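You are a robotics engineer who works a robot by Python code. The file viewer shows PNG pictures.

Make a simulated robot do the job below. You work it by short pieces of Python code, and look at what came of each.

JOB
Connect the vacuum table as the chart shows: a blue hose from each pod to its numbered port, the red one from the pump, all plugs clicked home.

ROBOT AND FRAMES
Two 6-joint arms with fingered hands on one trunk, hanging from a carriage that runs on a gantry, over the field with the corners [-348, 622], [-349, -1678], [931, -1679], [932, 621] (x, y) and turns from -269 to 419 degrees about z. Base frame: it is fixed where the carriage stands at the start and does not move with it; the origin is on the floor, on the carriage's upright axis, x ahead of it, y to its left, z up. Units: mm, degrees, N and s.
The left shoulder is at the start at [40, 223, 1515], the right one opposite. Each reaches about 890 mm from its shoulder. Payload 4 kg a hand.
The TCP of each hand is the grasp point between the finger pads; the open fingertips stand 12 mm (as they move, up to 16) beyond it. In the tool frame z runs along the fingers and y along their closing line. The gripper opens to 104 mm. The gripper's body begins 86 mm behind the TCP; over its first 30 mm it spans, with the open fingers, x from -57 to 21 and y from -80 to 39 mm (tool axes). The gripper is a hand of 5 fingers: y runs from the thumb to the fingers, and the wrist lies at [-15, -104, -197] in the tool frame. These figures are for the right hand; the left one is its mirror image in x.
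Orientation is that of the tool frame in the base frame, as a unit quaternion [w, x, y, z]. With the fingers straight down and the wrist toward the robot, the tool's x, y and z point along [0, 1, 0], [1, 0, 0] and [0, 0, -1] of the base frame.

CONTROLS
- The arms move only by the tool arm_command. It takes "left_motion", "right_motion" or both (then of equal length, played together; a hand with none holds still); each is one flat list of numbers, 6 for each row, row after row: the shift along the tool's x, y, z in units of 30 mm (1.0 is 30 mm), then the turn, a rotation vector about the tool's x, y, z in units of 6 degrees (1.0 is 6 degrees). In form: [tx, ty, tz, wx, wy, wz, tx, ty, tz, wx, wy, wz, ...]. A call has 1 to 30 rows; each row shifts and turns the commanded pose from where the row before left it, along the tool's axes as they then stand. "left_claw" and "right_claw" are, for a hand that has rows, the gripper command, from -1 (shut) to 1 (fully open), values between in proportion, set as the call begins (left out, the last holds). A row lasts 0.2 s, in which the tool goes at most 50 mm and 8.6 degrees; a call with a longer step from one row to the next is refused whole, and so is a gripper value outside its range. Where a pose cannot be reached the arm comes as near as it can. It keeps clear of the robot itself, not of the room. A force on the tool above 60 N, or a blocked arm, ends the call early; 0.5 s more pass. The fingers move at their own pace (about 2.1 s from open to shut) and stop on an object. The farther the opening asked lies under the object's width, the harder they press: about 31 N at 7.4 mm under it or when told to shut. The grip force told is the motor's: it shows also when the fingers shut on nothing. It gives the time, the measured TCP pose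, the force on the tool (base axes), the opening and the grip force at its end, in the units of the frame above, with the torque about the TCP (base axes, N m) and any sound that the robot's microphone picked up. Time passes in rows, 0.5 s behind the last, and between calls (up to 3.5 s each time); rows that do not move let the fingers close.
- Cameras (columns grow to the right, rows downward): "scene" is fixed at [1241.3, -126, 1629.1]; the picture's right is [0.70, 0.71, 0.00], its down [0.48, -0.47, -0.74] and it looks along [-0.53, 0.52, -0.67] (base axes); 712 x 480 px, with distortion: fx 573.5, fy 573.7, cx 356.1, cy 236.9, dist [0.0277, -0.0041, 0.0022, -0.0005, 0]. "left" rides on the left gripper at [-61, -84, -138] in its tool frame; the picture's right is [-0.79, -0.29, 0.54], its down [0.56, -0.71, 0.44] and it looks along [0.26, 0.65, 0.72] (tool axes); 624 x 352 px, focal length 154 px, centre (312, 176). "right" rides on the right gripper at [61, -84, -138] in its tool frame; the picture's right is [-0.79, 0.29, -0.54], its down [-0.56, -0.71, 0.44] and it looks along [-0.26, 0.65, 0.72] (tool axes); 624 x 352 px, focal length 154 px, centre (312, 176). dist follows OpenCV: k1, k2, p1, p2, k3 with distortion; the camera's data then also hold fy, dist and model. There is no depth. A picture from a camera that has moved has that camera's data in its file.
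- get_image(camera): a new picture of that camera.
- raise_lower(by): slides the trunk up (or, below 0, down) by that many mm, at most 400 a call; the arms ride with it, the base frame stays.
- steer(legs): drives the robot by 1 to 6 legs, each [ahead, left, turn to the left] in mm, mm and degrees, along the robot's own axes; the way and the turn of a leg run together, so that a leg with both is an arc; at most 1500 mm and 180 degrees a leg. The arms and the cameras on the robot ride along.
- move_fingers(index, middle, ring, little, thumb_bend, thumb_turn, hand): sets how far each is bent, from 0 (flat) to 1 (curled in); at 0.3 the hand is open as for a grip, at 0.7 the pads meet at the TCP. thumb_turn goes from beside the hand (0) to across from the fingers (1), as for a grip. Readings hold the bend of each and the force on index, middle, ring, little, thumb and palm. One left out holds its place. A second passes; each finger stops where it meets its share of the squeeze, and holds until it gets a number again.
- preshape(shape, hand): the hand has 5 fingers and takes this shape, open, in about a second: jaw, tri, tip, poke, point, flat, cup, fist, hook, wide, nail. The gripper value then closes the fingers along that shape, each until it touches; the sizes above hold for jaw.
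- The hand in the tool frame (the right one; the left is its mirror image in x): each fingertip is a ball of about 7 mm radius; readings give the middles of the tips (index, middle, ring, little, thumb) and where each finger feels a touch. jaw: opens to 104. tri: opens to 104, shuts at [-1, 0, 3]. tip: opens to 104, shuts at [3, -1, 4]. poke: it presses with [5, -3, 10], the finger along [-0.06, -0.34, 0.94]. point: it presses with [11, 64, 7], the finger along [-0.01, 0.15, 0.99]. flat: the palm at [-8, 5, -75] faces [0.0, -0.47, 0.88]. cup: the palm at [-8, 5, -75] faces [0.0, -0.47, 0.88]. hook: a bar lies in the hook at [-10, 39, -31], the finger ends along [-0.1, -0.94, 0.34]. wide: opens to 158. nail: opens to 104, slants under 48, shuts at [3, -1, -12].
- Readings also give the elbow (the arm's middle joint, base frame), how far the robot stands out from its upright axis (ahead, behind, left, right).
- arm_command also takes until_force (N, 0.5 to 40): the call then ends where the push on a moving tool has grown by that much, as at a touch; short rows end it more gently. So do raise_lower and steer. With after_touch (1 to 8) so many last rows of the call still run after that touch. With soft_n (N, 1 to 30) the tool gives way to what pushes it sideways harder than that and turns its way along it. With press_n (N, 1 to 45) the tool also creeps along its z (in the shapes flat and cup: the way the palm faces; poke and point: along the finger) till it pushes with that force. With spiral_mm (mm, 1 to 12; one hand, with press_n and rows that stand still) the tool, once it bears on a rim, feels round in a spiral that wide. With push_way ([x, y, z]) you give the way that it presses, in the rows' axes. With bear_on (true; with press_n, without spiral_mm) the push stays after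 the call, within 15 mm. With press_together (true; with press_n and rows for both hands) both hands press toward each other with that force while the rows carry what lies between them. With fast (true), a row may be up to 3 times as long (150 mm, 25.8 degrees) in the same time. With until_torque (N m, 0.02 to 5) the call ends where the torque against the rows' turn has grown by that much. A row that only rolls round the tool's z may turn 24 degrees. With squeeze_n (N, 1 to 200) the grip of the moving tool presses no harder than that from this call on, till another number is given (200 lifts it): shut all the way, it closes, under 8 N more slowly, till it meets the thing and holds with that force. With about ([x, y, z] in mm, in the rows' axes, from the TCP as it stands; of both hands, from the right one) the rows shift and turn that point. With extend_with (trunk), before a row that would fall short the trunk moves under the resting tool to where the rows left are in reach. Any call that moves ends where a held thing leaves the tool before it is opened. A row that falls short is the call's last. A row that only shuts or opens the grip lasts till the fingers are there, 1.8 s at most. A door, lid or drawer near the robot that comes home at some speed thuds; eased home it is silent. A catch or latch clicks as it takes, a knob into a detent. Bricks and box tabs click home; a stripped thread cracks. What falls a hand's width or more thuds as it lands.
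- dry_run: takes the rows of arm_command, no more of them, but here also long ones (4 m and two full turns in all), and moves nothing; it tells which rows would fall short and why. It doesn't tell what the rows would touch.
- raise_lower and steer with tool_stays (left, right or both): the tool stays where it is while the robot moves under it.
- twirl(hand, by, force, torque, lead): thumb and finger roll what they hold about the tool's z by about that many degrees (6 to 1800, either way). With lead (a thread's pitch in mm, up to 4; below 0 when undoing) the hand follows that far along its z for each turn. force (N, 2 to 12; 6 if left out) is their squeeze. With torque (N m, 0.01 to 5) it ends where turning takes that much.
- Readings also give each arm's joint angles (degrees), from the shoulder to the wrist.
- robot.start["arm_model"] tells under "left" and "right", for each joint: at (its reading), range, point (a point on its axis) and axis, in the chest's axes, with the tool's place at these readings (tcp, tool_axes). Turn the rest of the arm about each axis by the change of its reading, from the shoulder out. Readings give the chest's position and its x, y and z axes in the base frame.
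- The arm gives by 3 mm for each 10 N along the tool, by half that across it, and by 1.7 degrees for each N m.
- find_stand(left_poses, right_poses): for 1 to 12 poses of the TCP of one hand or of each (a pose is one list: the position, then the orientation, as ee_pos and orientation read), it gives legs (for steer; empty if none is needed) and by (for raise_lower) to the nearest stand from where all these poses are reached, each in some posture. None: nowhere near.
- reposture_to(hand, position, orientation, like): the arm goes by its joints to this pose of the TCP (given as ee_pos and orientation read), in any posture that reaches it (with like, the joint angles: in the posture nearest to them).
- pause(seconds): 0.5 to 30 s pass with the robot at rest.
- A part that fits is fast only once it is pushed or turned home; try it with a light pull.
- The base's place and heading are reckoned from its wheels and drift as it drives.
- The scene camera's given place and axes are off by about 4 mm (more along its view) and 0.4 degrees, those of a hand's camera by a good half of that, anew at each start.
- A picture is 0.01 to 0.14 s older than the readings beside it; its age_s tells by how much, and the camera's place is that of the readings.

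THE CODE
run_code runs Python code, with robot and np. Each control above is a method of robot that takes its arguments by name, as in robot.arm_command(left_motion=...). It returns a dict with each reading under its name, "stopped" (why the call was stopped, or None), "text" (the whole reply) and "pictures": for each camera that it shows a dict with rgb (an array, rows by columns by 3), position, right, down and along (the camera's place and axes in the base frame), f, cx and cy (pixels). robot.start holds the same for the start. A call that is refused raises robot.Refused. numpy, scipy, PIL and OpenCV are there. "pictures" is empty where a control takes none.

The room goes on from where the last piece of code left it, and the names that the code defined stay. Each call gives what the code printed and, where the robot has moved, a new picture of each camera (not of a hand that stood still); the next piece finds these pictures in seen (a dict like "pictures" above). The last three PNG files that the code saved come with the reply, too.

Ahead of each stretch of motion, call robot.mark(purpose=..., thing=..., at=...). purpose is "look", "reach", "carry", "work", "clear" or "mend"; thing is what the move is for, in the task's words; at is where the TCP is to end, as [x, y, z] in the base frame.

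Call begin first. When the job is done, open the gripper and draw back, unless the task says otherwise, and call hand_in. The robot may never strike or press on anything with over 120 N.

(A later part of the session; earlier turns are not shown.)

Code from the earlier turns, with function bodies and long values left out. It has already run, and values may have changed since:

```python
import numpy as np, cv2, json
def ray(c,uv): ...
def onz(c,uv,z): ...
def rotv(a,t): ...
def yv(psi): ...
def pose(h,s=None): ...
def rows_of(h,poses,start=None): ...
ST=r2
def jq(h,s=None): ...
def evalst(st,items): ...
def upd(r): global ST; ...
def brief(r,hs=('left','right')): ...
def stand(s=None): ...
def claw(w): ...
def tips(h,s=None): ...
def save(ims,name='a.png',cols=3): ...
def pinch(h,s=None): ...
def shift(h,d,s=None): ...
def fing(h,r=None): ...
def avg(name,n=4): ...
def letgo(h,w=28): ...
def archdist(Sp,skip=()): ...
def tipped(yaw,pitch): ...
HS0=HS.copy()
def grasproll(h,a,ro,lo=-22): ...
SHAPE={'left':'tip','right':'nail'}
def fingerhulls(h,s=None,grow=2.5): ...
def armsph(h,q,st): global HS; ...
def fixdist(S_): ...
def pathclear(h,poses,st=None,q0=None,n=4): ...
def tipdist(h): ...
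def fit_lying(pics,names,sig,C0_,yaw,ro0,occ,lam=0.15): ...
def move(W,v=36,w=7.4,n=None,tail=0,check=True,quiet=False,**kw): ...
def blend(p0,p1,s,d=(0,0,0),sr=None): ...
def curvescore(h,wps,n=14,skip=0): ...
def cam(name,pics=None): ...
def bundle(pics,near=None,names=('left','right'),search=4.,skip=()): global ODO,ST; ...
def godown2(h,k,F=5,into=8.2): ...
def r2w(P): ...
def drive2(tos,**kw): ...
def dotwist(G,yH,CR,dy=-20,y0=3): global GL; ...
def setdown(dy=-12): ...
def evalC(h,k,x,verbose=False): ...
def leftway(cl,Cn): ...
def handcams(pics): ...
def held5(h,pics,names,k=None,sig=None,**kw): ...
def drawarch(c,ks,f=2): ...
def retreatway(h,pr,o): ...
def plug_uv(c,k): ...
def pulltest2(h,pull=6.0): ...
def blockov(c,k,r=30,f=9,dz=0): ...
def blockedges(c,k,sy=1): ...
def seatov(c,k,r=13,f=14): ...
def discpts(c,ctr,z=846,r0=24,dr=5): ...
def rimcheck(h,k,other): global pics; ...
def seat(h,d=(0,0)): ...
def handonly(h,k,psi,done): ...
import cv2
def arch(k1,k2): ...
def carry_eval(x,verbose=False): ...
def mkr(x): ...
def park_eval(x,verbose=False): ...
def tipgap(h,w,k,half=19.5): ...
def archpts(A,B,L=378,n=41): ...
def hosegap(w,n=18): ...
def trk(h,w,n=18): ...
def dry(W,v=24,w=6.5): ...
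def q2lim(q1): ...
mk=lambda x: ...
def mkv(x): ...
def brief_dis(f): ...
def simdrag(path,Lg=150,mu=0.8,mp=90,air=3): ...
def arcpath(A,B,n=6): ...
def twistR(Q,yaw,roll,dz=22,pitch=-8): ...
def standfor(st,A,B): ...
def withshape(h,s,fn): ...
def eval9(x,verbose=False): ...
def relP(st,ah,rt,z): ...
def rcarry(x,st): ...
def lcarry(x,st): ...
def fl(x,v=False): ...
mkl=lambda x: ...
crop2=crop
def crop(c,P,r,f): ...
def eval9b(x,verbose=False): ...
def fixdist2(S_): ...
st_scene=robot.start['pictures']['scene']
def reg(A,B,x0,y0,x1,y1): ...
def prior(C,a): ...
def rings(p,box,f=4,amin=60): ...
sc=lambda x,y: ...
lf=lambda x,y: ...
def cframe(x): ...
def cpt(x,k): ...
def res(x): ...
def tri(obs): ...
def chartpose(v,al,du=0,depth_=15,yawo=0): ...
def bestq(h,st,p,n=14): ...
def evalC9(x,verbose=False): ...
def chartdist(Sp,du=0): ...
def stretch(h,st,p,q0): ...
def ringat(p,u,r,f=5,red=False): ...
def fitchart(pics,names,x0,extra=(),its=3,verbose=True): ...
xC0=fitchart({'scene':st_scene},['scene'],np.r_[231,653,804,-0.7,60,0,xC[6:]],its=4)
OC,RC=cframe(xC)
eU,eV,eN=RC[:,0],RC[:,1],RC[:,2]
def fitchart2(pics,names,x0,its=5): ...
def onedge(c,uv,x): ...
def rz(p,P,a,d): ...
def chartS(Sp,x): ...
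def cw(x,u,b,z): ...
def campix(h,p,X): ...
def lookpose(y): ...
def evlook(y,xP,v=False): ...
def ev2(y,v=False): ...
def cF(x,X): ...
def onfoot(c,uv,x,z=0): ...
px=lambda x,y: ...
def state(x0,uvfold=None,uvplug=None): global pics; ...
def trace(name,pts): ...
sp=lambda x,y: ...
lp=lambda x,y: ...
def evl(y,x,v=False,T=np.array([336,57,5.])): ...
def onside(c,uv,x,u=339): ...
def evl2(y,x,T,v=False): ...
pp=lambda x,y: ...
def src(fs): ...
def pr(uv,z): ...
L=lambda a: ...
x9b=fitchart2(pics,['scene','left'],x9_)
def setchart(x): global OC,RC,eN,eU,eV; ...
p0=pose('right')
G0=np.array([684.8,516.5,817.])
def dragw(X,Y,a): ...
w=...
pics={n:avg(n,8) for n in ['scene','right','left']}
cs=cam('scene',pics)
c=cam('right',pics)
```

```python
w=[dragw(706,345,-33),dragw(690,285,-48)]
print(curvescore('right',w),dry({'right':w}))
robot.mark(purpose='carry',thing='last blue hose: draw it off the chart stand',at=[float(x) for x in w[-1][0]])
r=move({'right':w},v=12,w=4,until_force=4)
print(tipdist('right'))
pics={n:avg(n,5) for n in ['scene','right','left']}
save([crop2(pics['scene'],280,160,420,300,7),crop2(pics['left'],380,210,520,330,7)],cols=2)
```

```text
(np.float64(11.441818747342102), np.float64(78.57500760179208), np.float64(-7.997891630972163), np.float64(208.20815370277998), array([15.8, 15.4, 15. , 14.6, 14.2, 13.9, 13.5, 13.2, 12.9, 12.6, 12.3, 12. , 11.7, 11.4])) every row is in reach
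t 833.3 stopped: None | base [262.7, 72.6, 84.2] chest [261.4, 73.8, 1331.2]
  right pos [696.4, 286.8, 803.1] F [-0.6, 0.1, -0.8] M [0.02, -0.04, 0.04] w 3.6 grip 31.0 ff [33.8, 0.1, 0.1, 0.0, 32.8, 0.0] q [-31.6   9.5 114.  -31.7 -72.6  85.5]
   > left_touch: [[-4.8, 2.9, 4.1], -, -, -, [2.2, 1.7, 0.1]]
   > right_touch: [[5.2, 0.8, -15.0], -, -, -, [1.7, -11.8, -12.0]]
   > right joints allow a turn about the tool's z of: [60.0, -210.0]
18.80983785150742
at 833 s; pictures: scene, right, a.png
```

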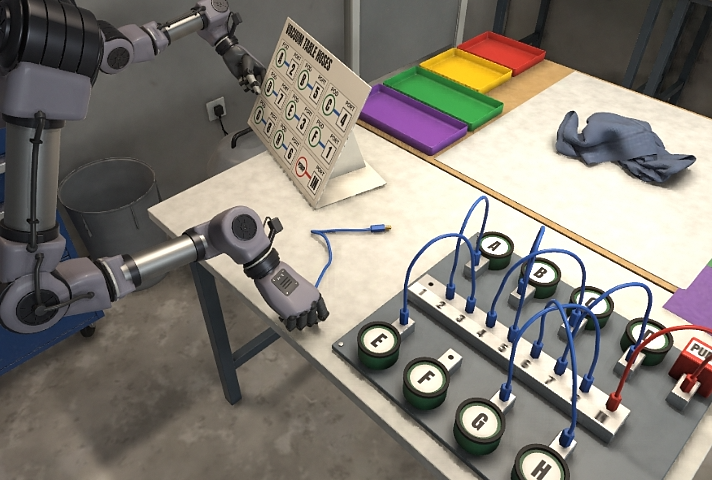

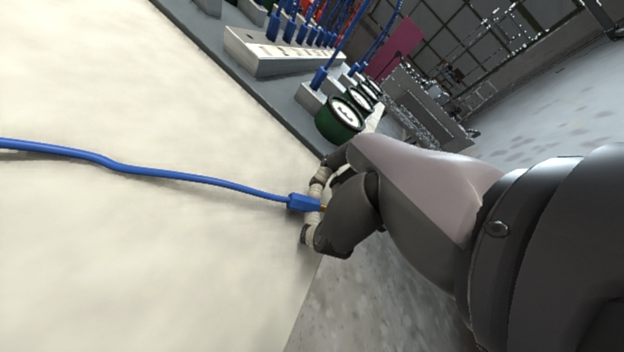

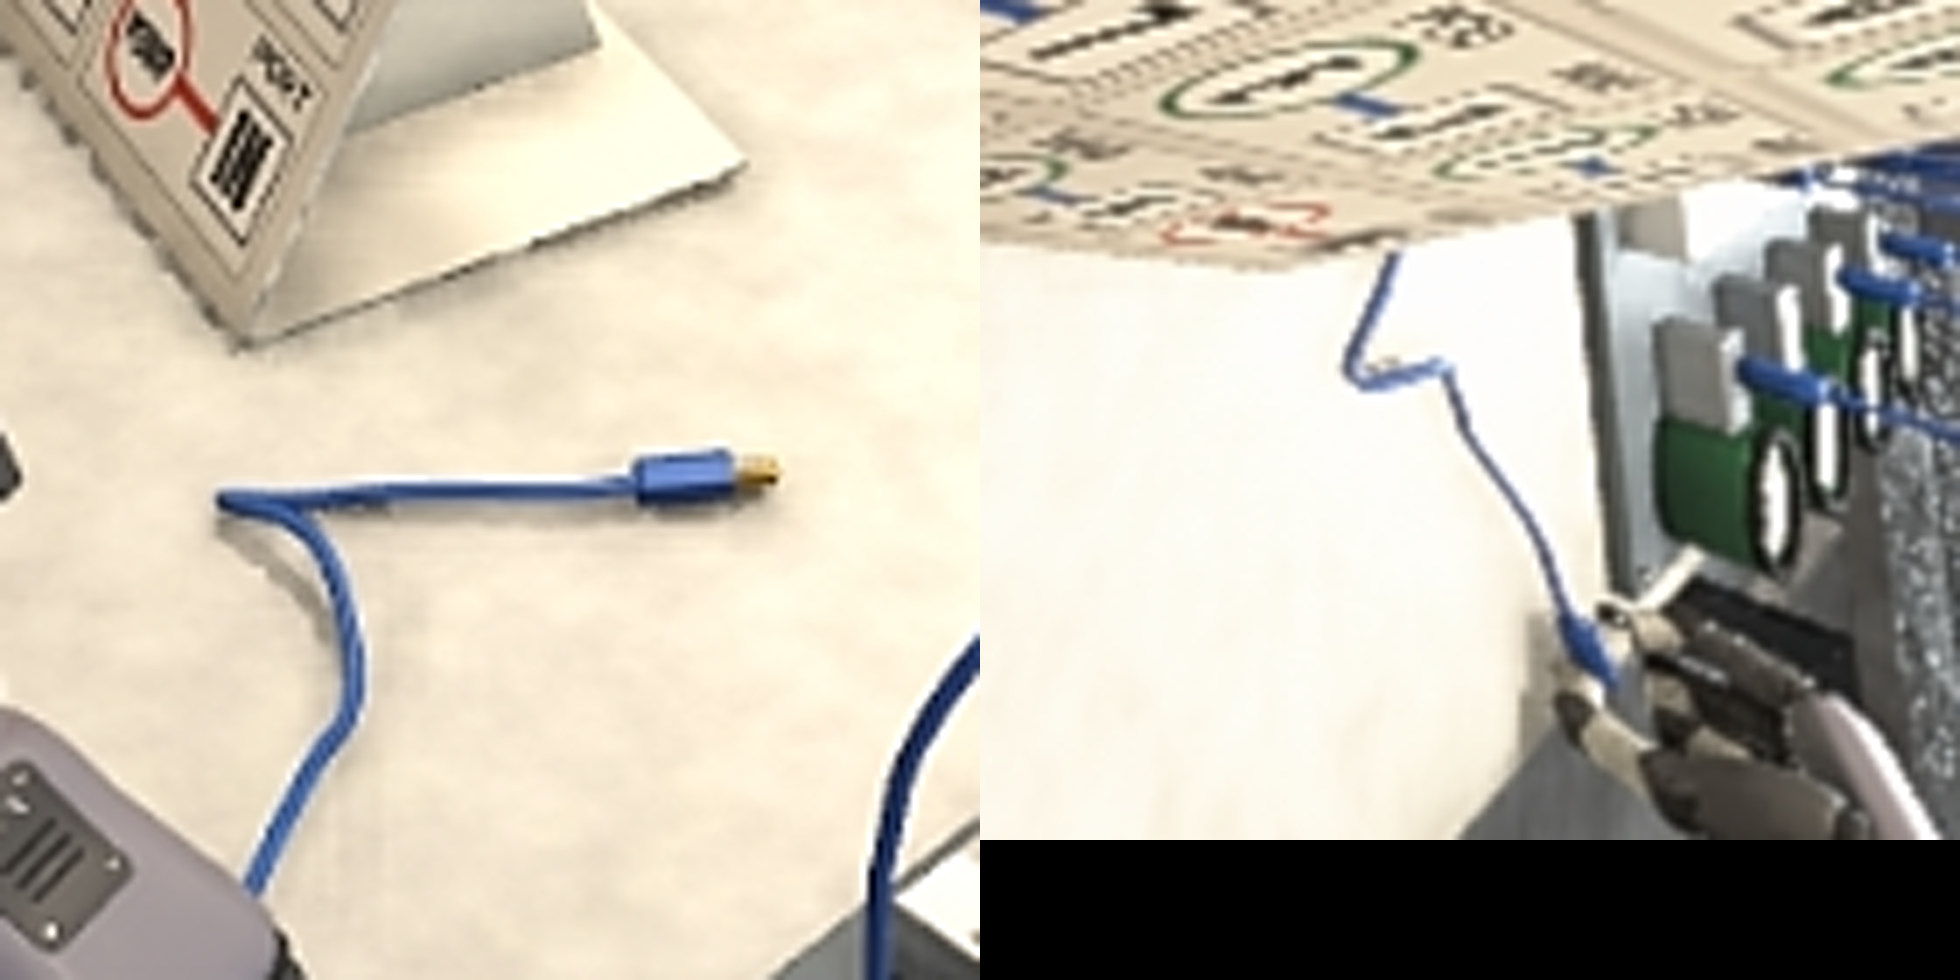

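```python
cs=cam('scene',pics);cl=cam('left',pics);c=cam('right',pics)
def tri2(c1,u1,c2,u2):
    o1,d1=ray(c1,u1);o2,d2=ray(c2,u2);t=np.linalg.lstsq(np.c_[d1,-d2],o2-o1,rcond=None)[0];A=o1+d1*t[0];B=o2+d2*t[1];return np.round((A+B)/2),round(np.linalg.norm(A-B),1)
S=lambda u,v:(280+u/7-.43,160+v/7-.43);Lf=lambda u,v:(380+(u-980)/7-.43,210+v/7-.43)
print('V',tri2(cs,S(222,498),cl,Lf(1358,380)),'K2',tri2(cs,S(305,515),cl,Lf(1445,366)),'jog',tri2(cs,S(355,705),cl,Lf(1530,530)),tri2(cs,S(355,705),c,(118,167)))
print('rear',np.round(onz(cs,S(685,476),807)),np.round(onz(cs,S(775,470),807)),np.round(onz(cs,S(400,492),803)))
Cr,ar,ror,ims=fit_lying(pics,['scene'],[0.5],onz(cs,S(685,476),807),45,30,fingerhulls('right'));print(grasproll('right',ar,ror))
for end in [(560,290,-85),(530,290,-90),(530,300,-95),(500,300,-95)]:
    w=[dragw(630,278,-66),dragw(*end)]
    print(end,curvescore('right',w),dry({'right':w}))
print(ST['stands out'])
```

```text
V (array([517., 458., 808.]), np.float64(0.2)) K2 (array([554., 459., 824.]), np.float64(0.3)) jog (array([623., 391., 830.]), np.float64(38.2)) (array([616., 415., 809.]), np.float64(16.3))
rear [609. 568. 807.] [627. 590. 807.] [549. 502. 803.]
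fit C [609.7 566.7 807.6] axis [67. 74. -1.] roll 33 offs [-0.   0.1] score 154 | alts [(155, [-0.1, 0.6, 0.1]), (152, [0.2, -0.9, 0.5]), (152, [1.3, -2.2, 0.9]), (155, [-0.0, 0.1, -0.0])]
3.248100644850652
(560, 290, -85) (np.float64(-10.371535847999382), np.float64(134.7358507163444), np.float64(-8.004812810968247), np.float64(175.9035899739243), array([ 11.6,  11.8,  12. ,  10.2,   7.8,   5.5,   3.3,   1.1,  -1. ,  -3.1,  -5. ,  -6.9,  -8.7, -10.4])) right hand would fall short: row 5, 6, 7 (row 5: the arm would meet the robot's body; short by 17.0 mm and 5.0 degrees; another posture of the arm reaches the l
(530, 290, -90) (-50, np.float64(135.35708374425957), np.float64(-8.000543163834436), np.float64(172.04417286112496), array([ 11.7,  11.9,  11.8,   9.1,   6.4,   3.7,   1.1,  -1.5,  -4. ,  -6.5,  -8.8, -11.1, -50. , -50. ])) right hand would fall short: row 5, 6, 7, 8, 9 (row 5: the arm would meet the robot's body; short by 8.0 mm and 2.0 degrees; another posture of the arm reaches 
(530, 300, -95) (-50, np.float64(137.19101320300507), np.float64(-7.996216463239421), np.float64(159.976874548419), array([ 11.7,  11.9,  10.5,   7.6,   4.7,   2. ,  -0.6,  -3. ,  -5.3,  -7.4,  -9.4, -11.1, -50. , -50. ])) right hand would fall short: row 5, 6, 7, 8, 9 (row 5: the arm would meet the robot's body; short by 10.0 mm and 3.0 degrees; another posture of the arm reaches
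(500, 300, -95) (-50, np.float64(136.35029907241815), np.float64(-7.996225344371624), np.float64(161.6193841993809), array([ 11.7,  11.9,  11. ,   7.9,   4.8,   1.8,  -1.2,  -4.1,  -6.9,  -9.7, -12.2, -50. , -50. , -50. ])) right hand would fall short: row 5, 6, 7, 8, 9, 10 (row 5: the arm would meet the robot's body; short by 13.0 mm and 3.0 degrees; the last pose is in reach with
[642.0, 176.0, 478.0, 457.0]
at 833 s; pictures: scene
```

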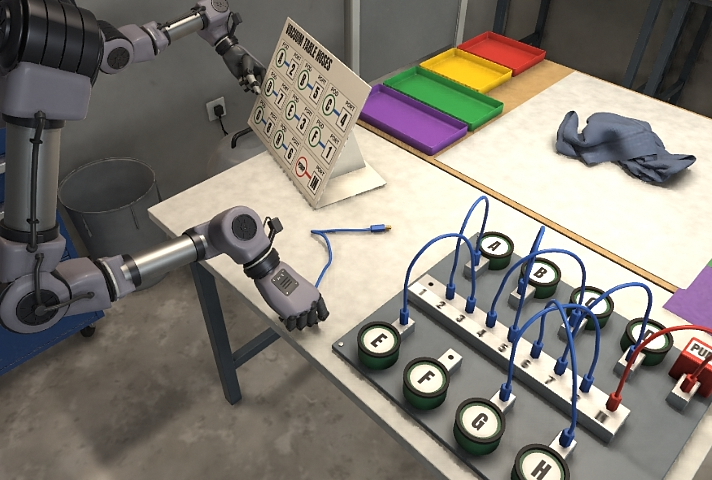

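```python
print(np.round(xC0,1))
print(type(st_scene),st_scene.keys() if isinstance(st_scene,dict) else '')
xs0=fitchart2({'scene':st_scene},['scene'],xC0)
xs1=fitchart2(pics,['scene'],x9b)
xb1=fitchart2(pics,['scene','left'],x9b)
print('left pinch in chart',cF(xb1,pinch('left')),(pinch('left')-cframe(xb1)[0])@cframe(xb1)[1])
for k in ['BL','BR','TL','TR']: print(k,np.round(cpt(xs0,k)),np.round(cpt(xs1,k)),np.round(cpt(xb1,k)))
save([crop2(st_scene,230,0,470,240,4),crop2(pics['scene'],230,0,470,240,4)],cols=2)
```

```text
[225.2 655.8 801.7  -1.1  59.9   0.1 421.1 301.7  42.1 135.3  45.9  81.6   0.    0.   22.4]
<class 'dict'> dict_keys(['position', 'right', 'down', 'along', 'f', 'cx', 'cy', 'fy', 'dist', 'model', 'age_s', 'rgb'])
chart [226.9 654.1 801.9  -1.1  59.9   0. ] rms 1.59 BR [648.  645.9 801.5] sA sB sC sD sE sF sG sH sP 
chart [ 50.2 630.5 801.8 -15.7  61.5   0.2] rms 1.47 BR [455.6 516.6 800.4] sB sC sF sP 
chart [ 57.1 626.8 805.7 -15.9  61.7   0. ] rms 1.34 BR [462.  511.1 805.6] sB sC sF sP lA lB lC lD 
left pinch in chart [ 8.2 50.1 84.9] [ 8.2 98.6 -0.9]
BL [227. 654. 802.] [ 50. 630. 802.] [ 57. 627. 806.]
BR [648. 646. 802.] [456. 517. 800.] [462. 511. 806.]
TL [ 230.  805. 1063.] [  90.  769. 1067.] [  96.  764. 1071.]
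TR [ 651.  797. 1063.] [ 495.  655. 1066.] [ 501.  649. 1071.]
at 833 s; pictures: a.png
```

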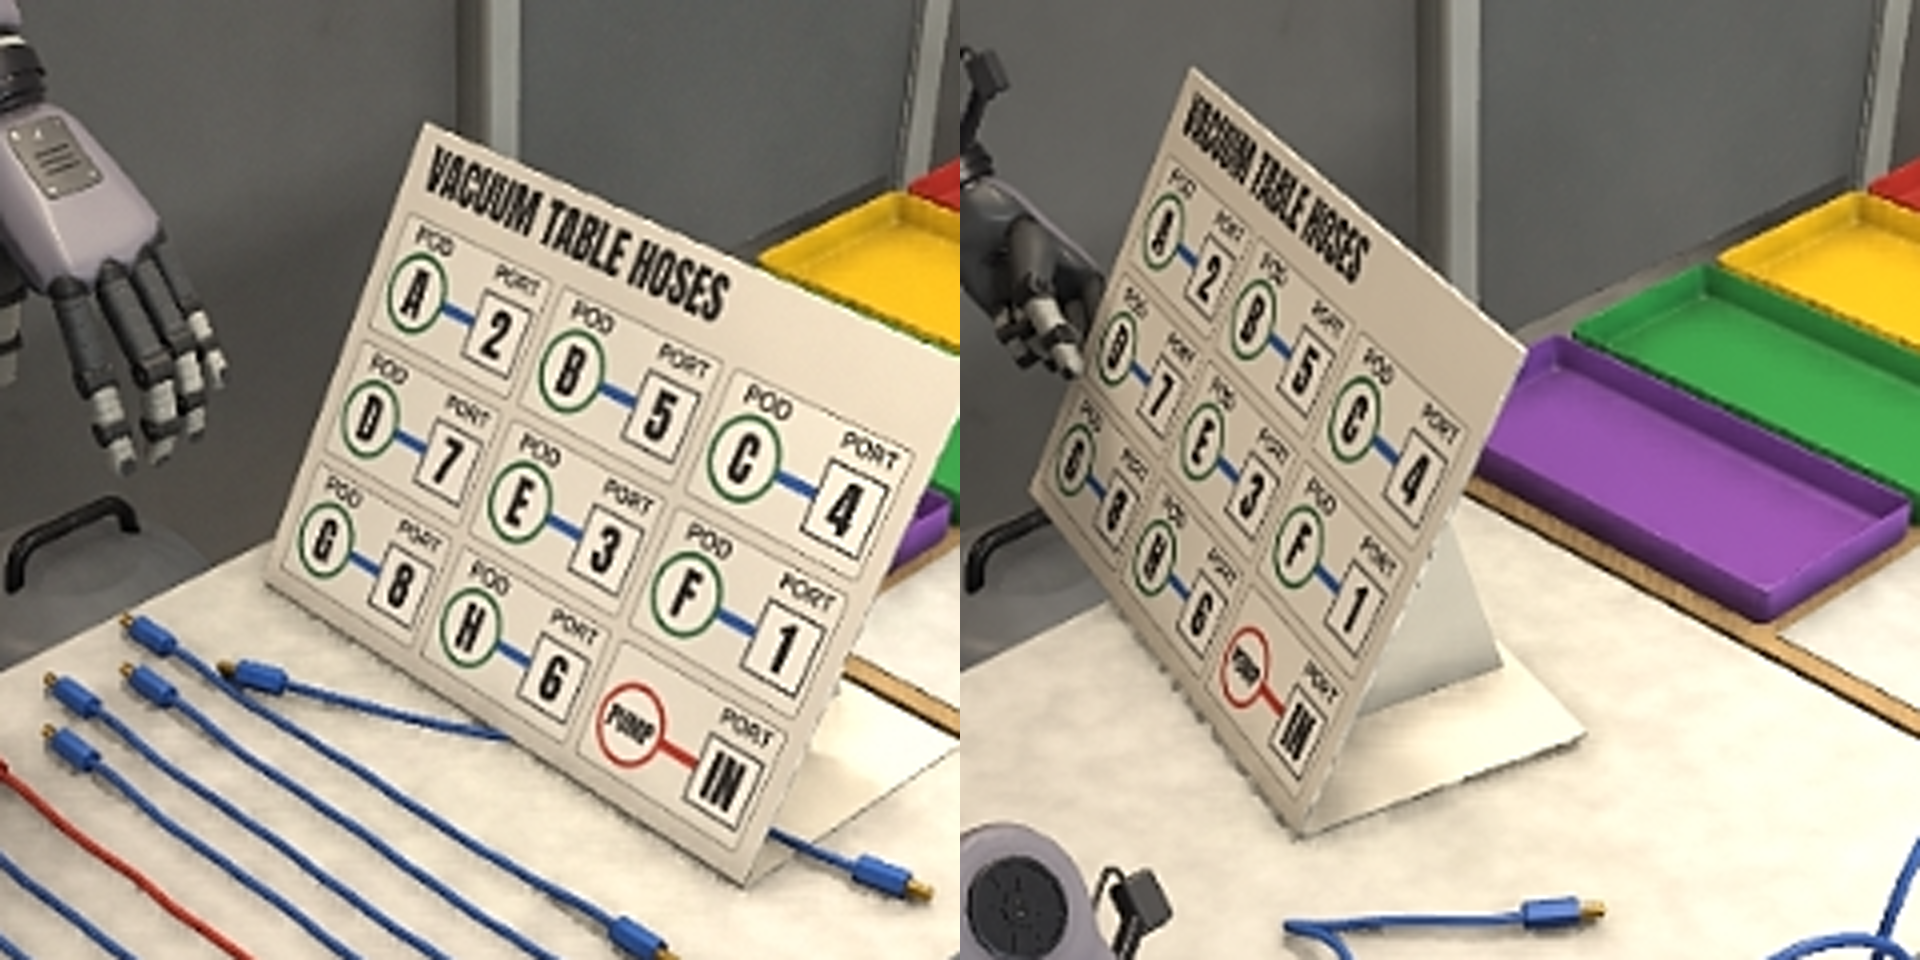

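```python
print(tips('right')[[0,4]])
dz=tips('right')[[0,4],2].min()-808.0
robot.mark(purpose='clear',thing='last blue hose: set its plug down',at=[float(x) for x in pose('right')[0]+[0,0,40]])
r=move({'right':[shift('right',[0,0,-dz])]},v=5,w=4)
letgo('right',26)
print(tips('right')[[0,4]])
pics={n:avg(n,2) for n in ['scene','right']}
```

```text
[[698.8 292.4 818.3]
 [683.2 282.9 813.8]]
t 834.1 stopped: None | base [262.7, 72.6, 84.2] chest [261.4, 73.7, 1331.2]
  right pos [695.3, 285.0, 796.6] F [-0.2, 0.0, -1.0] M [-0.05, 0.02, 0.01] w 3.6 grip 31.2 ff [33.9, 0.0, 0.0, 0.0, 32.7, 0.0] q [-31.4   9.1 112.8 -32.1 -71.7  85.8]
   > left_touch: [[-4.8, 3.0, 3.8], -, -, -, [2.1, 2.0, 1.4]]
   > right_touch: [[5.0, 0.2, -13.3], -, -, -, [1.3, -12.3, -12.3]]
   > right joints allow a turn about the tool's z of: [60.0, -210.0]
open 27.8 835.8
[[712.2 296.  809.2]
 [673.2 280.8 808.6]]
at 836 s; pictures: scene, right
```

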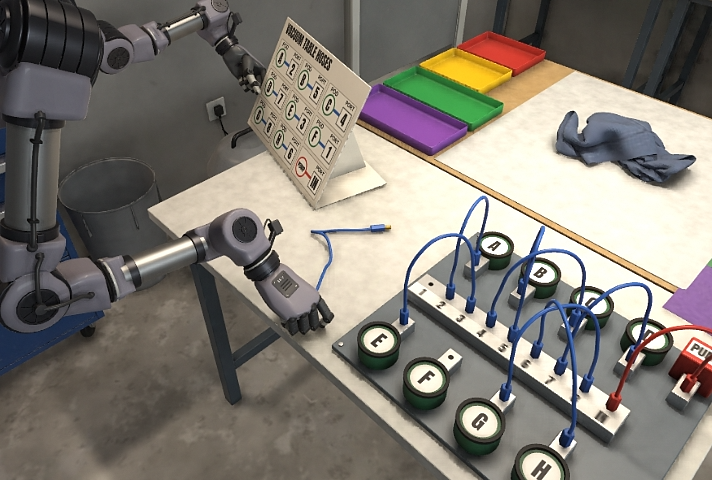

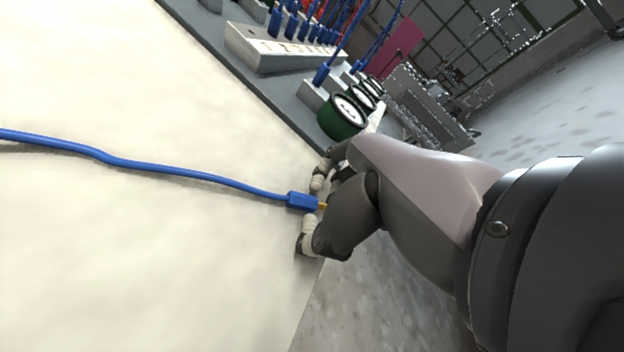

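```python
xA=xb1.copy();xA[3]=-15.6;xT=xA.copy();xT[:6]=[231,652,805.0,-1.0,60.2,0]
def chartat(s):
    x=xA+(xT-xA)*s;k=np.interp(s,[0,0.12,0.35,0.65,1],[0,0.25,0.58,0.82,1]);x[3]=xA[3]+(xT[3]-xA[3])*k;x[4]=xA[4]+(xT[4]-xA[4])*min(1,s*3);return x
def rigid(p,x0,x1):
    O0_,R0=cframe(x0);O1,R1=cframe(x1);return O1+R1@R0.T@(p[0]-O0_),R1@R0.T@p[1]
def guide(x,gap=0,yaw=85,dn=55,u=385,v=55):
    O,Rm=cframe(x);z=tipped(yaw,dn);xx=-yv(yaw-90);y=np.cross(z,xx);R=np.array([xx,y,z]).T
    B=np.array([[6,5,4],[0,-6,3]])@R.T;b=B[np.argmin(B@Rm[:,2])]
    return O+Rm[:,0]*u+Rm[:,1]*v+Rm[:,2]*(7+gap)-b,R
SHAPE['right']='tip'
pl0=pose('left');ss=[0.12,0.35,0.65,1]
wl=[rigid(pl0,xA,chartat(s)) for s in ss]
print([np.round(w[0]) for w in wl],[np.round(cpt(chartat(s),'BR')) for s in ss])
print('left',evalst(stand(),[('left',wl,jq('left'))]))
for yaw in(75,85,95):
  for dn in(45,55,62):
    wr=[guide(xA,4,yaw,dn)]+[guide(chartat(s),0,yaw-8*s,dn) for s in ss]
    m,qs=evalst(stand(),[('right',wr,[0,11,93,0,-55,30])])
    Ss=[armsph('right',q,stand()) for q in qs]
    print(yaw,dn,'m %.1f'%m,'arch',int(min(map(archdist,Ss))),'fix',int(min(map(fixdist,Ss))),'chart',[np.sort(chartS(S_,chartat(s)))[:4].round().tolist() for S_,s in zip(Ss[::4],[0,1])],np.round(qs[0]),np.round(qs[-1]))
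SHAPE['right']='nail'
```

```text
[array([ 91., 675., 890.]), array([128., 683., 889.]), array([177., 691., 889.]), array([236., 701., 889.])] [array([490., 543., 806.]), array([536., 583., 805.]), array([590., 617., 805.]), array([652., 645., 805.])]
left (np.float64(9.974834738595993), [array([ 31.4,  15.7,  64. ,  57.5, -85.1,  37.9]), array([ 29.7,  11.4,  68. ,  52.1, -82.1,  45.1]), array([ 29. ,   5.3,  69.9,  45.1, -78.9,  50.3]), array([ 30. ,  -2. ,  68.3,  37.1, -75.1,  53.9])])
75 45 m -0.2 arch 175 fix 12 chart [[-2.0, 8.0, 11.0, 17.0], [-5.0, 5.0, 8.0, 14.0]] [ -19.  -11.   92. -146.  -13.  137.] [   6.    7.   66. -117.  -17.  127.]
75 55 m -9.9 arch 173 fix 19 chart [[-4.0, 3.0, 10.0, 16.0], [-7.0, -0.0, 7.0, 12.0]] [-18. -21.  92. -96.  -8.  78.] [  8.   1.  71. -66. -18.  71.]
75 62 m -20.1 arch 171 fix 18 chart [[0.0, 2.0, 5.0, 8.0], [-9.0, -4.0, 2.0, 9.0]] [-16. -23. 100. -42. -18.  13.] [ 10.  -2.  76. -40. -27.  42.]
85 45 m -11.6 arch 210 fix 13 chart [[-1.0, 9.0, 10.0, 18.0], [-10.0, 0.0, 3.0, 9.0]] [-18. -22.  93. -37.   8.  14.] [ 5. -2. 79.  8. -3. -9.]
85 55 m -16.0 arch 167 fix 17 chart [[-9.0, -1.0, 6.0, 9.0], [-8.0, -0.0, 7.0, 12.0]] [-17. -23. 107.   1. -18. -29.] [  7.   1.  76. -29. -13.  31.]
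85 62 m -17.3 arch 166 fix 19 chart [[-8.0, -7.0, -1.0, 6.0], [-9.0, -4.0, 2.0, 9.0]] [-15. -23. 108.  -9. -27. -21.] [  9.   1.  81. -14. -26.  16.]
95 45 m -3.9 arch 159 fix 15 chart [[-1.0, 8.0, 10.0, 18.0], [-5.0, 5.0, 7.0, 14.0]] [-19. -15. 110.  48. -18. -63.] [  5.   7.  83.  38.  -7. -31.]
95 55 m -9.1 arch 159 fix 19 chart [[-3.0, 5.0, 12.0, 12.0], [-8.0, -0.0, 7.0, 11.0]] [-16. -20. 111.  20. -27. -41.] [  7.   6.  83.  16. -19. -11.]
95 62 m -11.2 arch 159 fix 21 chart [[-5.0, 1.0, 7.0, 7.0], [-9.0, -4.0, 2.0, 9.0]] [-14. -22. 111.   8. -36. -33.] [  9.   5.  84.  12. -29.  -7.]
at 836 s; pictures: none, as the robot has not moved
```

```python
def guide(x,gap=0,yaw=85,dn=55,roll=0,u=385,v=55):
    O,Rm=cframe(x);z=tipped(yaw,dn);xx=-yv(yaw-90);y=np.cross(z,xx);R=np.array([xx,y,z]).T@rotv([0,0,1],roll)
    B=np.array([[6,5,4],[0,-6,3]])@R.T;b=B[np.argmin(B@Rm[:,2])]
    return O+Rm[:,0]*u+Rm[:,1]*v+Rm[:,2]*(7+gap)-b,R
SHAPE['right']='tip';print(np.round(HS0).tolist())
res=[]
for yaw in range(20,131,15):
  for dn in(20,30,40,50,60):
    for roll in(-90,-60,-30,0,30,60):
      wr=[guide(chartat(s),0,yaw,dn,roll,392,70) for s in(0,.35,1)]
      m,qs=evalst(stand(),[('right',wr,[0,11,93,0,-55,30])])
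      if m<2: continue
      Ss=[armsph('right',q,stand()) for q in qs]
      res.append((round(m,1),yaw,dn,roll,int(min(map(archdist,Ss))),int(min(map(fixdist,Ss))),[int(np.sort(chartS(S_,chartat(s)))[0]) for S_,s in zip(Ss[::2],[0,1])],np.round(qs[0]).tolist(),np.round(qs[-1]).tolist()))
for r_ in sorted(res,key=lambda r:-min(r[6]))[:25]: print(r_)
SHAPE['right']='nail'
```

```text
[[6.0, 20.0, 4.0, 8.0], [8.0, 33.0, -10.0, 8.0], [9.0, 39.0, -22.0, 9.0], [10.0, 44.0, -35.0, 10.0], [11.0, 35.0, -54.0, 10.0], [11.0, 25.0, -75.0, 12.0], [-0.0, -21.0, 3.0, 8.0], [0.0, -29.0, -16.0, 10.0], [0.0, -35.0, -51.0, 13.0], [-10.0, 34.0, -27.0, 9.0], [-10.0, 18.0, -28.0, 8.0], [-10.0, 2.0, -29.0, 8.0], [-29.0, 26.0, -37.0, 8.0], [-27.0, 0.0, -38.0, 8.0], [-49.0, 14.0, -46.0, 8.0], [-45.0, -4.0, -47.0, 7.0], [-49.0, 12.0, -64.0, 9.0], [-48.0, 8.0, -82.0, 11.0], [-29.0, 22.0, -75.0, 11.0], [-45.0, -25.0, -110.0, 14.0], [-38.0, -55.0, -130.0, 20.0], [-15.0, -70.0, -152.0, 35.0], [-15.0, -104.0, -197.0, 48.0], [61.0, -84.0, -138.0, 16.0]]
(np.float64(4.9), 125, 20, 30, 53, -12, [0, 0], [-9.0, 10.0, 86.0, 147.0, -35.0, -108.0], [27.0, 22.0, 32.0, 149.0, -58.0, -105.0])
(np.float64(2.5), 95, 30, 0, 96, 12, [-1, -1], [-16.0, 3.0, 98.0, 147.0, -18.0, -144.0], [11.0, 21.0, 63.0, 156.0, -30.0, -136.0])
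(np.float64(9.8), 125, 40, 0, 49, 34, [-1, 0], [-8.0, 10.0, 103.0, 89.0, -39.0, -79.0], [26.0, 25.0, 52.0, 115.0, -56.0, -99.0])
(np.float64(6.6), 95, 40, -30, 97, 32, [-1, -2], [-14.0, -4.0, 111.0, 63.0, -33.0, -89.0], [13.0, 23.0, 75.0, 102.0, -35.0, -105.0])
(np.float64(8.0), 95, 50, -60, 77, 41, [-2, -2], [-6.0, -3.0, 112.0, 46.0, -62.0, -90.0], [22.0, 21.0, 74.0, 75.0, -59.0, -103.0])
(np.float64(5.6), 110, 30, 0, 74, 21, [-2, -1], [-13.0, 8.0, 99.0, 121.0, -27.0, -113.0], [18.0, 24.0, 56.0, 139.0, -44.0, -118.0])
(np.float64(13.4), 110, 50, -30, 65, 38, [-1, -2], [-7.0, 3.0, 110.0, 60.0, -52.0, -78.0], [22.0, 23.0, 68.0, 90.0, -55.0, -96.0])
(np.float64(3.8), 80, 20, -90, 111, 35, [-1, -3], [-14.0, -7.0, 113.0, 50.0, -45.0, -137.0], [11.0, 20.0, 82.0, 80.0, -42.0, -143.0])
(np.float64(3.8), 80, 20, -60, 111, -2, [-3, -1], [-14.0, -7.0, 84.0, -62.0, 33.0, -5.0], [13.0, 14.0, 51.0, -45.0, 44.0, -3.0])
(np.float64(2.3), 80, 30, -60, 114, 29, [-1, -3], [-16.0, -9.0, 112.0, 58.0, -34.0, -116.0], [10.0, 21.0, 81.0, 93.0, -32.0, -124.0])
(np.float64(5.9), 95, 30, -30, 83, 18, [-3, -1], [-15.0, 3.0, 106.0, 97.0, -28.0, -119.0], [15.0, 24.0, 64.0, 130.0, -41.0, -134.0])
(np.float64(10.6), 95, 40, -60, 79, 40, [-3, -1], [-9.0, -0.0, 112.0, 57.0, -52.0, -103.0], [19.0, 22.0, 73.0, 88.0, -53.0, -117.0])
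(np.float64(6.0), 95, 60, -60, 70, 42, [-1, -3], [-1.0, -5.0, 111.0, 38.0, -72.0, -81.0], [26.0, 19.0, 71.0, 65.0, -67.0, -93.0])
(np.float64(11.2), 110, 40, -30, 60, 36, [-3, -1], [-9.0, 7.0, 107.0, 79.0, -44.0, -95.0], [22.0, 25.0, 61.0, 108.0, -55.0, -114.0])
(np.float64(5.3), 110, 40, 0, 92, 26, [-1, -3], [-14.0, -0.0, 108.0, 74.0, -27.0, -74.0], [14.0, 24.0, 69.0, 116.0, -34.0, -95.0])
(np.float64(4.5), 125, 30, 0, 26, 5, [-3, -1], [-7.0, 13.0, 93.0, 118.0, -41.0, -104.0], [41.0, 24.0, 15.0, 128.0, -74.0, -123.0])
(np.float64(4.2), 125, 30, 30, 66, 15, [-3, -3], [-13.0, 7.0, 101.0, 109.0, -23.0, -76.0], [19.0, 24.0, 53.0, 136.0, -42.0, -91.0])
(np.float64(13.3), 125, 60, -30, 24, 39, [-3, 0], [2.0, 6.0, 105.0, 60.0, -71.0, -75.0], [37.0, 21.0, 50.0, 81.0, -75.0, -100.0])
(np.float64(2.7), 95, 50, -30, 97, 34, [-2, -4], [-12.0, -8.0, 113.0, 42.0, -42.0, -71.0], [14.0, 21.0, 80.0, 77.0, -38.0, -80.0])
(np.float64(4.2), 110, 20, 0, 58, -17, [-4, -3], [-9.0, 9.0, 85.0, 149.0, -41.0, -138.0], [27.0, 22.0, 31.0, 151.0, -64.0, -134.0])
(np.float64(9.7), 110, 60, -30, 53, 37, [0, -4], [-4.0, -1.0, 111.0, 46.0, -62.0, -67.0], [25.0, 22.0, 68.0, 77.0, -60.0, -84.0])
(np.float64(13.4), 125, 50, -30, 22, 38, [-4, -2], [-1.0, 10.0, 103.0, 75.0, -63.0, -86.0], [38.0, 23.0, 43.0, 94.0, -75.0, -113.0])
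(np.float64(11.7), 125, 50, 0, 49, 30, [0, -4], [-7.0, 5.0, 108.0, 65.0, -46.0, -61.0], [24.0, 25.0, 61.0, 98.0, -53.0, -84.0])
(np.float64(4.6), 95, 20, -90, 62, 30, [-5, -1], [-10.0, 2.0, 110.0, 65.0, -54.0, -143.0], [20.0, 24.0, 68.0, 94.0, -60.0, -158.0])
(np.float64(5.9), 95, 20, -30, 76, -5, [-5, -3], [-12.0, 8.0, 94.0, 134.0, -35.0, -154.0], [19.0, 22.0, 50.0, 145.0, -53.0, -154.0])
at 836 s; pictures: none, as the robot has not moved
```

```python
GO=(106,50,-35,390,65)
g0=guide(xA,3,*GO);g1=guide(xA,45,*GO);p0=pose('right')
mid=blend(p0,g1,0.45,(20,0,70),0.5)
w=[shift('right',[0,0,35]),mid]
print(curvescore('right',w+[g1]),dry({'right':w+[g1]}))
pathclear('right',[p0]+w+[g1])
print(np.round(mid[0]),np.round(g1[0]),np.round(g0[0]))
```

```text
(np.float64(6.408114565635188), np.float64(124.03382156390265), np.float64(25.985634888608388), np.float64(59.565943188141105), array([10.7,  9.5,  8.5,  7.7,  7.3,  7.1,  7. ,  6.7,  6.4,  6.4,  6.9,  8. ,  9.7,  9.5])) every row is in reach
 path right margin 6.6 arches [129, 127, 126, 125, 124, 136, 160, 174, 191, 233, 261, 255, 249] fixed [-14, -5, 2, 11, 20, 37, 54, 70, 86, 79, 72, 67, 63] chart 60
[594. 385. 910.] [425. 508. 893.] [435. 544. 873.]
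at 836 s; pictures: scene
```

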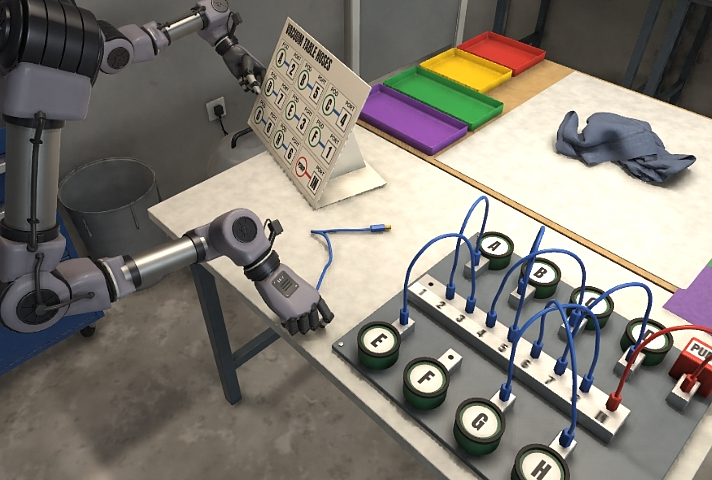

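```python
robot.mark(purpose='mend',thing='chart: guide it back to its place',at=[float(x) for x in g0[0]])
move({'right':w},v=30,w=7,quiet=True)
upd(robot.preshape(shape='tip',hand='right'));SHAPE['right']='tip'
print(ST['right_gripper_width'])
g2=guide(xA,22,*GO)
move({'right':[blend(pose('right'),g1,0.7,(0,0,12),0.8),g2]},v=20,w=6,right_claw=claw(3),squeeze_n=10)
fing('right');fing('left')
pics={n:avg(n,3) for n in ['scene','right','left']}
xc=fitchart2(pics,['right','left'],xA)
O,Rm=cframe(xc);print((tips('right')-O)@Rm)
```

```text
93.8
t 843.3 stopped: None | base [262.7, 72.6, 84.2] chest [261.4, 73.7, 1331.2]
  right pos [428.5, 529.2, 881.0] F [0.6, -1.2, 0.0] M [-0.02, -0.01, 0.01] w 8.8 grip 0.1 ff [0.0, 0.0, 0.0, 0.0, 0.0, 0.0] q [-10.9  -0.1 114.9  55.3 -52.7 -79.5]
   > left_touch: [[-4.9, 2.0, 3.9], -, -, -, [2.2, 1.7, 0.9]]
   > right joints allow a turn about the tool's z of: [30.0, -90.0]
right tips [5.8 7.2 4. ] [  0.4 -14.6   3.2] bend [0.68, 0.93, 0.95, 0.96, 0.64, 1.0] ff [0.0, 0.0, 0.0, 0.0, 0.0, 0.0] w 8.8 grip 0.1 []
left tips [-6.   5.9  4.5] [ 3.2 -1.8  0.7] bend [0.7, 1.0, 1.0, 1.0, 0.74, 1.0] ff [28.3, 0.0, 0.0, 0.0, 27.4, 0.0] w 0.0 grip 31.6 ['left_touch: [[-4.9, 2.0, 3.9], -, -, -, [2.2, 1.7, 0.9]]']
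chart [ 56.1 627.8 805.4 -16.7  61.9   0.2] rms 1.24 BR [459.3 506.5 804.3] rF rP lA lB lC lD lE 
[[374.9  71.9  24.9]
 [409.2  98.3  59.2]
 [422.1 111.6  56.9]
 [433.3 123.6  53.3]
 [395.5  63.7  21.3]]
at 843 s; pictures: scene, right
```

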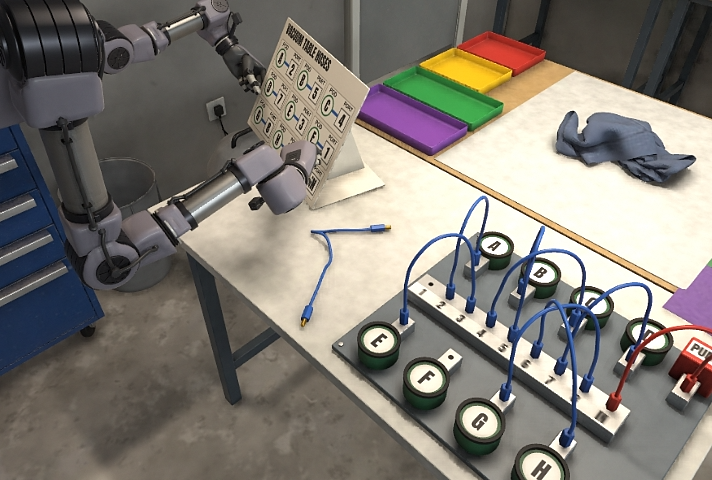

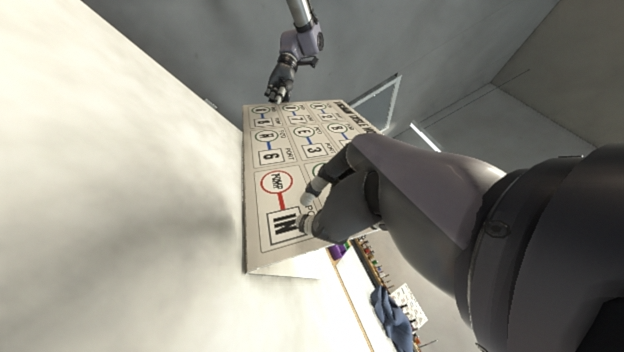

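```python
xA=xc.copy();xT[6:]=xA[6:];pl0=pose('left')
BT=np.array(ST['right_fingertips'])[[0,4]]
def guide(x,gap=0,yaw=85,dn=55,roll=0,u=385,v=55):
    O,Rm=cframe(x);z=tipped(yaw,dn);xx=-yv(yaw-90);y=np.cross(z,xx);R=np.array([xx,y,z]).T@rotv([0,0,1],roll)
    B=BT@R.T;b=B[np.argmin(B@Rm[:,2])]
    return O+Rm[:,0]*u+Rm[:,1]*v+Rm[:,2]*(7+gap)-b,R
GO=(106,50,-35,394,62)
def both(ss,n):
    s_=np.interp(np.linspace(0,1,n+1)[1:],*ss);return s_
# common time base: rows computed directly
def chartrows(S_,gaps):
    L=[rigid(pl0,xA,chartat(s)) for s in S_];Rr=[guide(chartat(s),g,*GO) for s,g in zip(S_,gaps)]
    return {'left_motion':rows_of('left',L),'right_motion':rows_of('right',Rr)}
S_=[0,0,0.005,0.02,0.045,0.075,0.11,0.15,0.195,0.24,0.285,0.32,0.345,0.35];gaps=[9,4,1]+[0]*11
rows=chartrows(S_,gaps);print(robot.dry_run(**rows)['text'][:100])
print(np.round(np.linalg.norm(np.array(rows['right_motion']).reshape(-1,6)[:,:3],axis=1)*30,1))
robot.mark(purpose='mend',thing='chart: slide it back to its place',at=[float(x) for x in rigid(pl0,xA,xT)[0]])
r=upd(robot.arm_command(**rows));brief(r)
pics={n:avg(n,2) for n in ['scene','right','left']}
xc=fitchart2(pics,['right','left'],chartat(0.35));print(np.round(chartat(0.35)[:6],1))
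O,Rm=cframe(xc);print((tips('right')[[0,4]]-O)@Rm,(pinch('left')-O)@Rm)
```

```text
every row is in reach
left fingertips at the last pose, as now bent (base frame): [[135.0, 690.0, 88
[ 5.9  5.   4.5  5.9  8.4 10.  11.6 11.4 12.1 12.1 12.   9.3  6.5  1.3]
t 846.6 stopped: None | base [262.7, 72.6, 84.2] chest [261.4, 73.7, 1331.1]
  left pos [128.7, 682.8, 889.7] F [0.3, 0.8, -1.8] M [-0.14, 0.08, 0.09] w 0.0 grip 30.3 ff [28.4, 0.0, 0.0, 0.0, 27.3, 0.1] q [ 29.6  11.3  68.4  51.8 -82.2  45.9]
  right pos [504.9, 610.0, 874.4] F [-0.1, -0.9, -0.3] M [0.0, -0.02, -0.02] w 3.1 grip 0.1 ff [0.0, 0.0, 0.1, 0.1, 0.7, 0.0] q [  4.3  11.2  97.   67.3 -50.1 -81.3]
   > left_touch: [[-4.7, 3.5, 3.0], -, -, -, [1.2, 2.3, 1.1]]
   > right_touch: [-, -, -, -, [-5.3, -12.3, 10.7]]
   > left joints allow a turn about the tool's z of: [60.0, -50.0]
   > right joints allow a turn about the tool's z of: [60.0, -110.0]
chart [116.6 636.4 805.3  -7.7  60.3   0.3] rms 1.53 BR [534.  580.3 803.1] rF rH rP lA lB lC lD lE 
[117.3 636.3 805.3  -7.6  60.2   0.1]
[[378.   73.4  11.8]
 [395.   66.9  10.9]] [10.1 98.5  0.1]
at 847 s; pictures: scene, right, left
```

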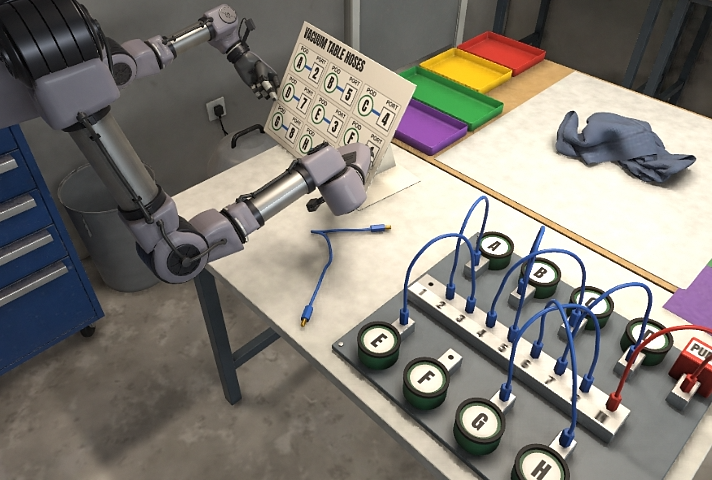

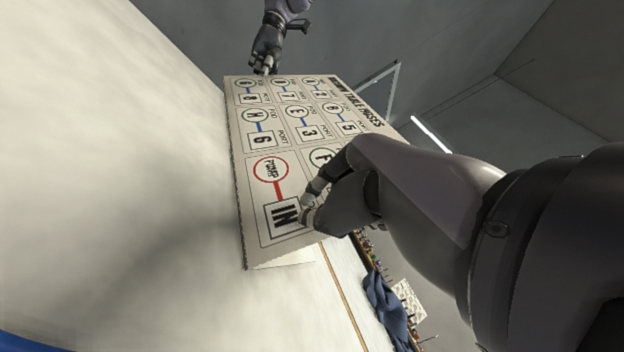

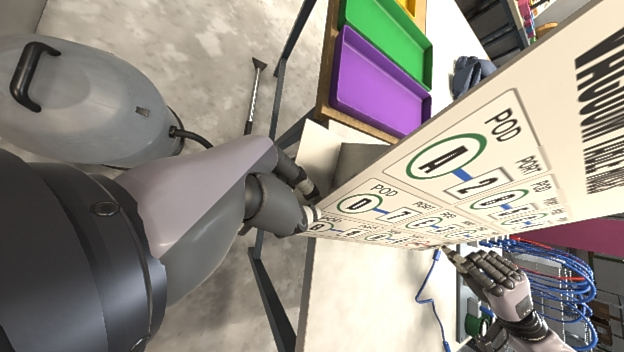

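```python
S_=list(0.35+0.65*(1-np.cos(np.linspace(0,np.pi,15)[1:]))/2);rows=chartrows(S_,[0]*len(S_))
wr=[guide(chartat(s),0,*GO) for s in(0.65,1)]
print(curvescore('right',wr)[:3],robot.dry_run(**rows)['text'][:22])
r=upd(robot.arm_command(**rows));brief(r)
pics={n:avg(n,3) for n in ['scene','right','left']}
xc=fitchart2(pics,['right','left'],xT);print(np.round(xT[:6],1))
xs=fitchart2(pics,['scene'],xT);print(np.round(xs0[:6],1))
O,Rm=cframe(xc);print((tips('right')[[0,4]]-O)@Rm,(pinch('left')-O)@Rm)
print(reg(st_scene,pics['scene'],335,35,400,110),reg(st_scene,pics['scene'],400,65,480,130))
save([crop2(st_scene,270,10,510,240,4),crop2(pics['scene'],270,10,510,240,4)],cols=2)
```

```text
(np.float64(13.142620438223373), np.float64(55.59146037878672), np.float64(27.309736318791806)) every row is in reach

t 849.8 stopped: None | base [262.7, 72.6, 84.2] chest [261.2, 73.8, 1331.2]
  left pos [235.2, 700.9, 889.5] F [-1.8, 0.9, 2.3] M [-0.13, 0.04, 0.08] w 0.0 grip 30.7 ff [28.0, 0.0, 0.1, 0.0, 28.9, 0.1] q [ 29.3  -2.3  69.4  36.3 -74.5  55.2]
  right pos [634.8, 667.5, 862.4] F [0.7, -0.5, 0.4] M [0.04, 0.0, -0.03] w 3.8 grip 0.0 ff [0.1, 0.1, 0.0, 0.0, 0.6, 0.0] q [ 22.4  23.9  65.7  90.4 -54.8 -99.6]
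   > left_touch: [[-5.2, 3.3, 4.2], -, -, -, [1.7, 1.4, 2.4]]
   > right_touch: [-, -, -, -, [-5.7, -11.0, 10.5]]
   > left joints allow a turn about the tool's z of: [70.0, -50.0]
   > right joints allow a turn about the tool's z of: [50.0, -100.0]
chart [230.3 653.5 803.4  -0.9  60.3   0. ] rms 1.79 BR [651.4 646.8 803. ] rA rB rC rD rE rF rG rH rP lA lB lC lD lE 
[231.  652.  805.   -1.   60.2   0. ]
chart [224.4 657.1 800.6  -0.7  60.3   0.1] rms 1.63 BR [645.5 651.9 799.9] sA sB sC sD sE sF sG sH 
[226.9 654.1 801.9  -1.1  59.9   0. ]
[[394.3  61.3   9.4]
 [410.9  53.7  10.1]] [ 8.8 99.9  0.9]
([-0.14000000059604645, -0.6200000047683716], 0.97) ([0.1599999964237213, -0.800000011920929], 0.97)
at 850 s; pictures: scene, right, left, a.png
```

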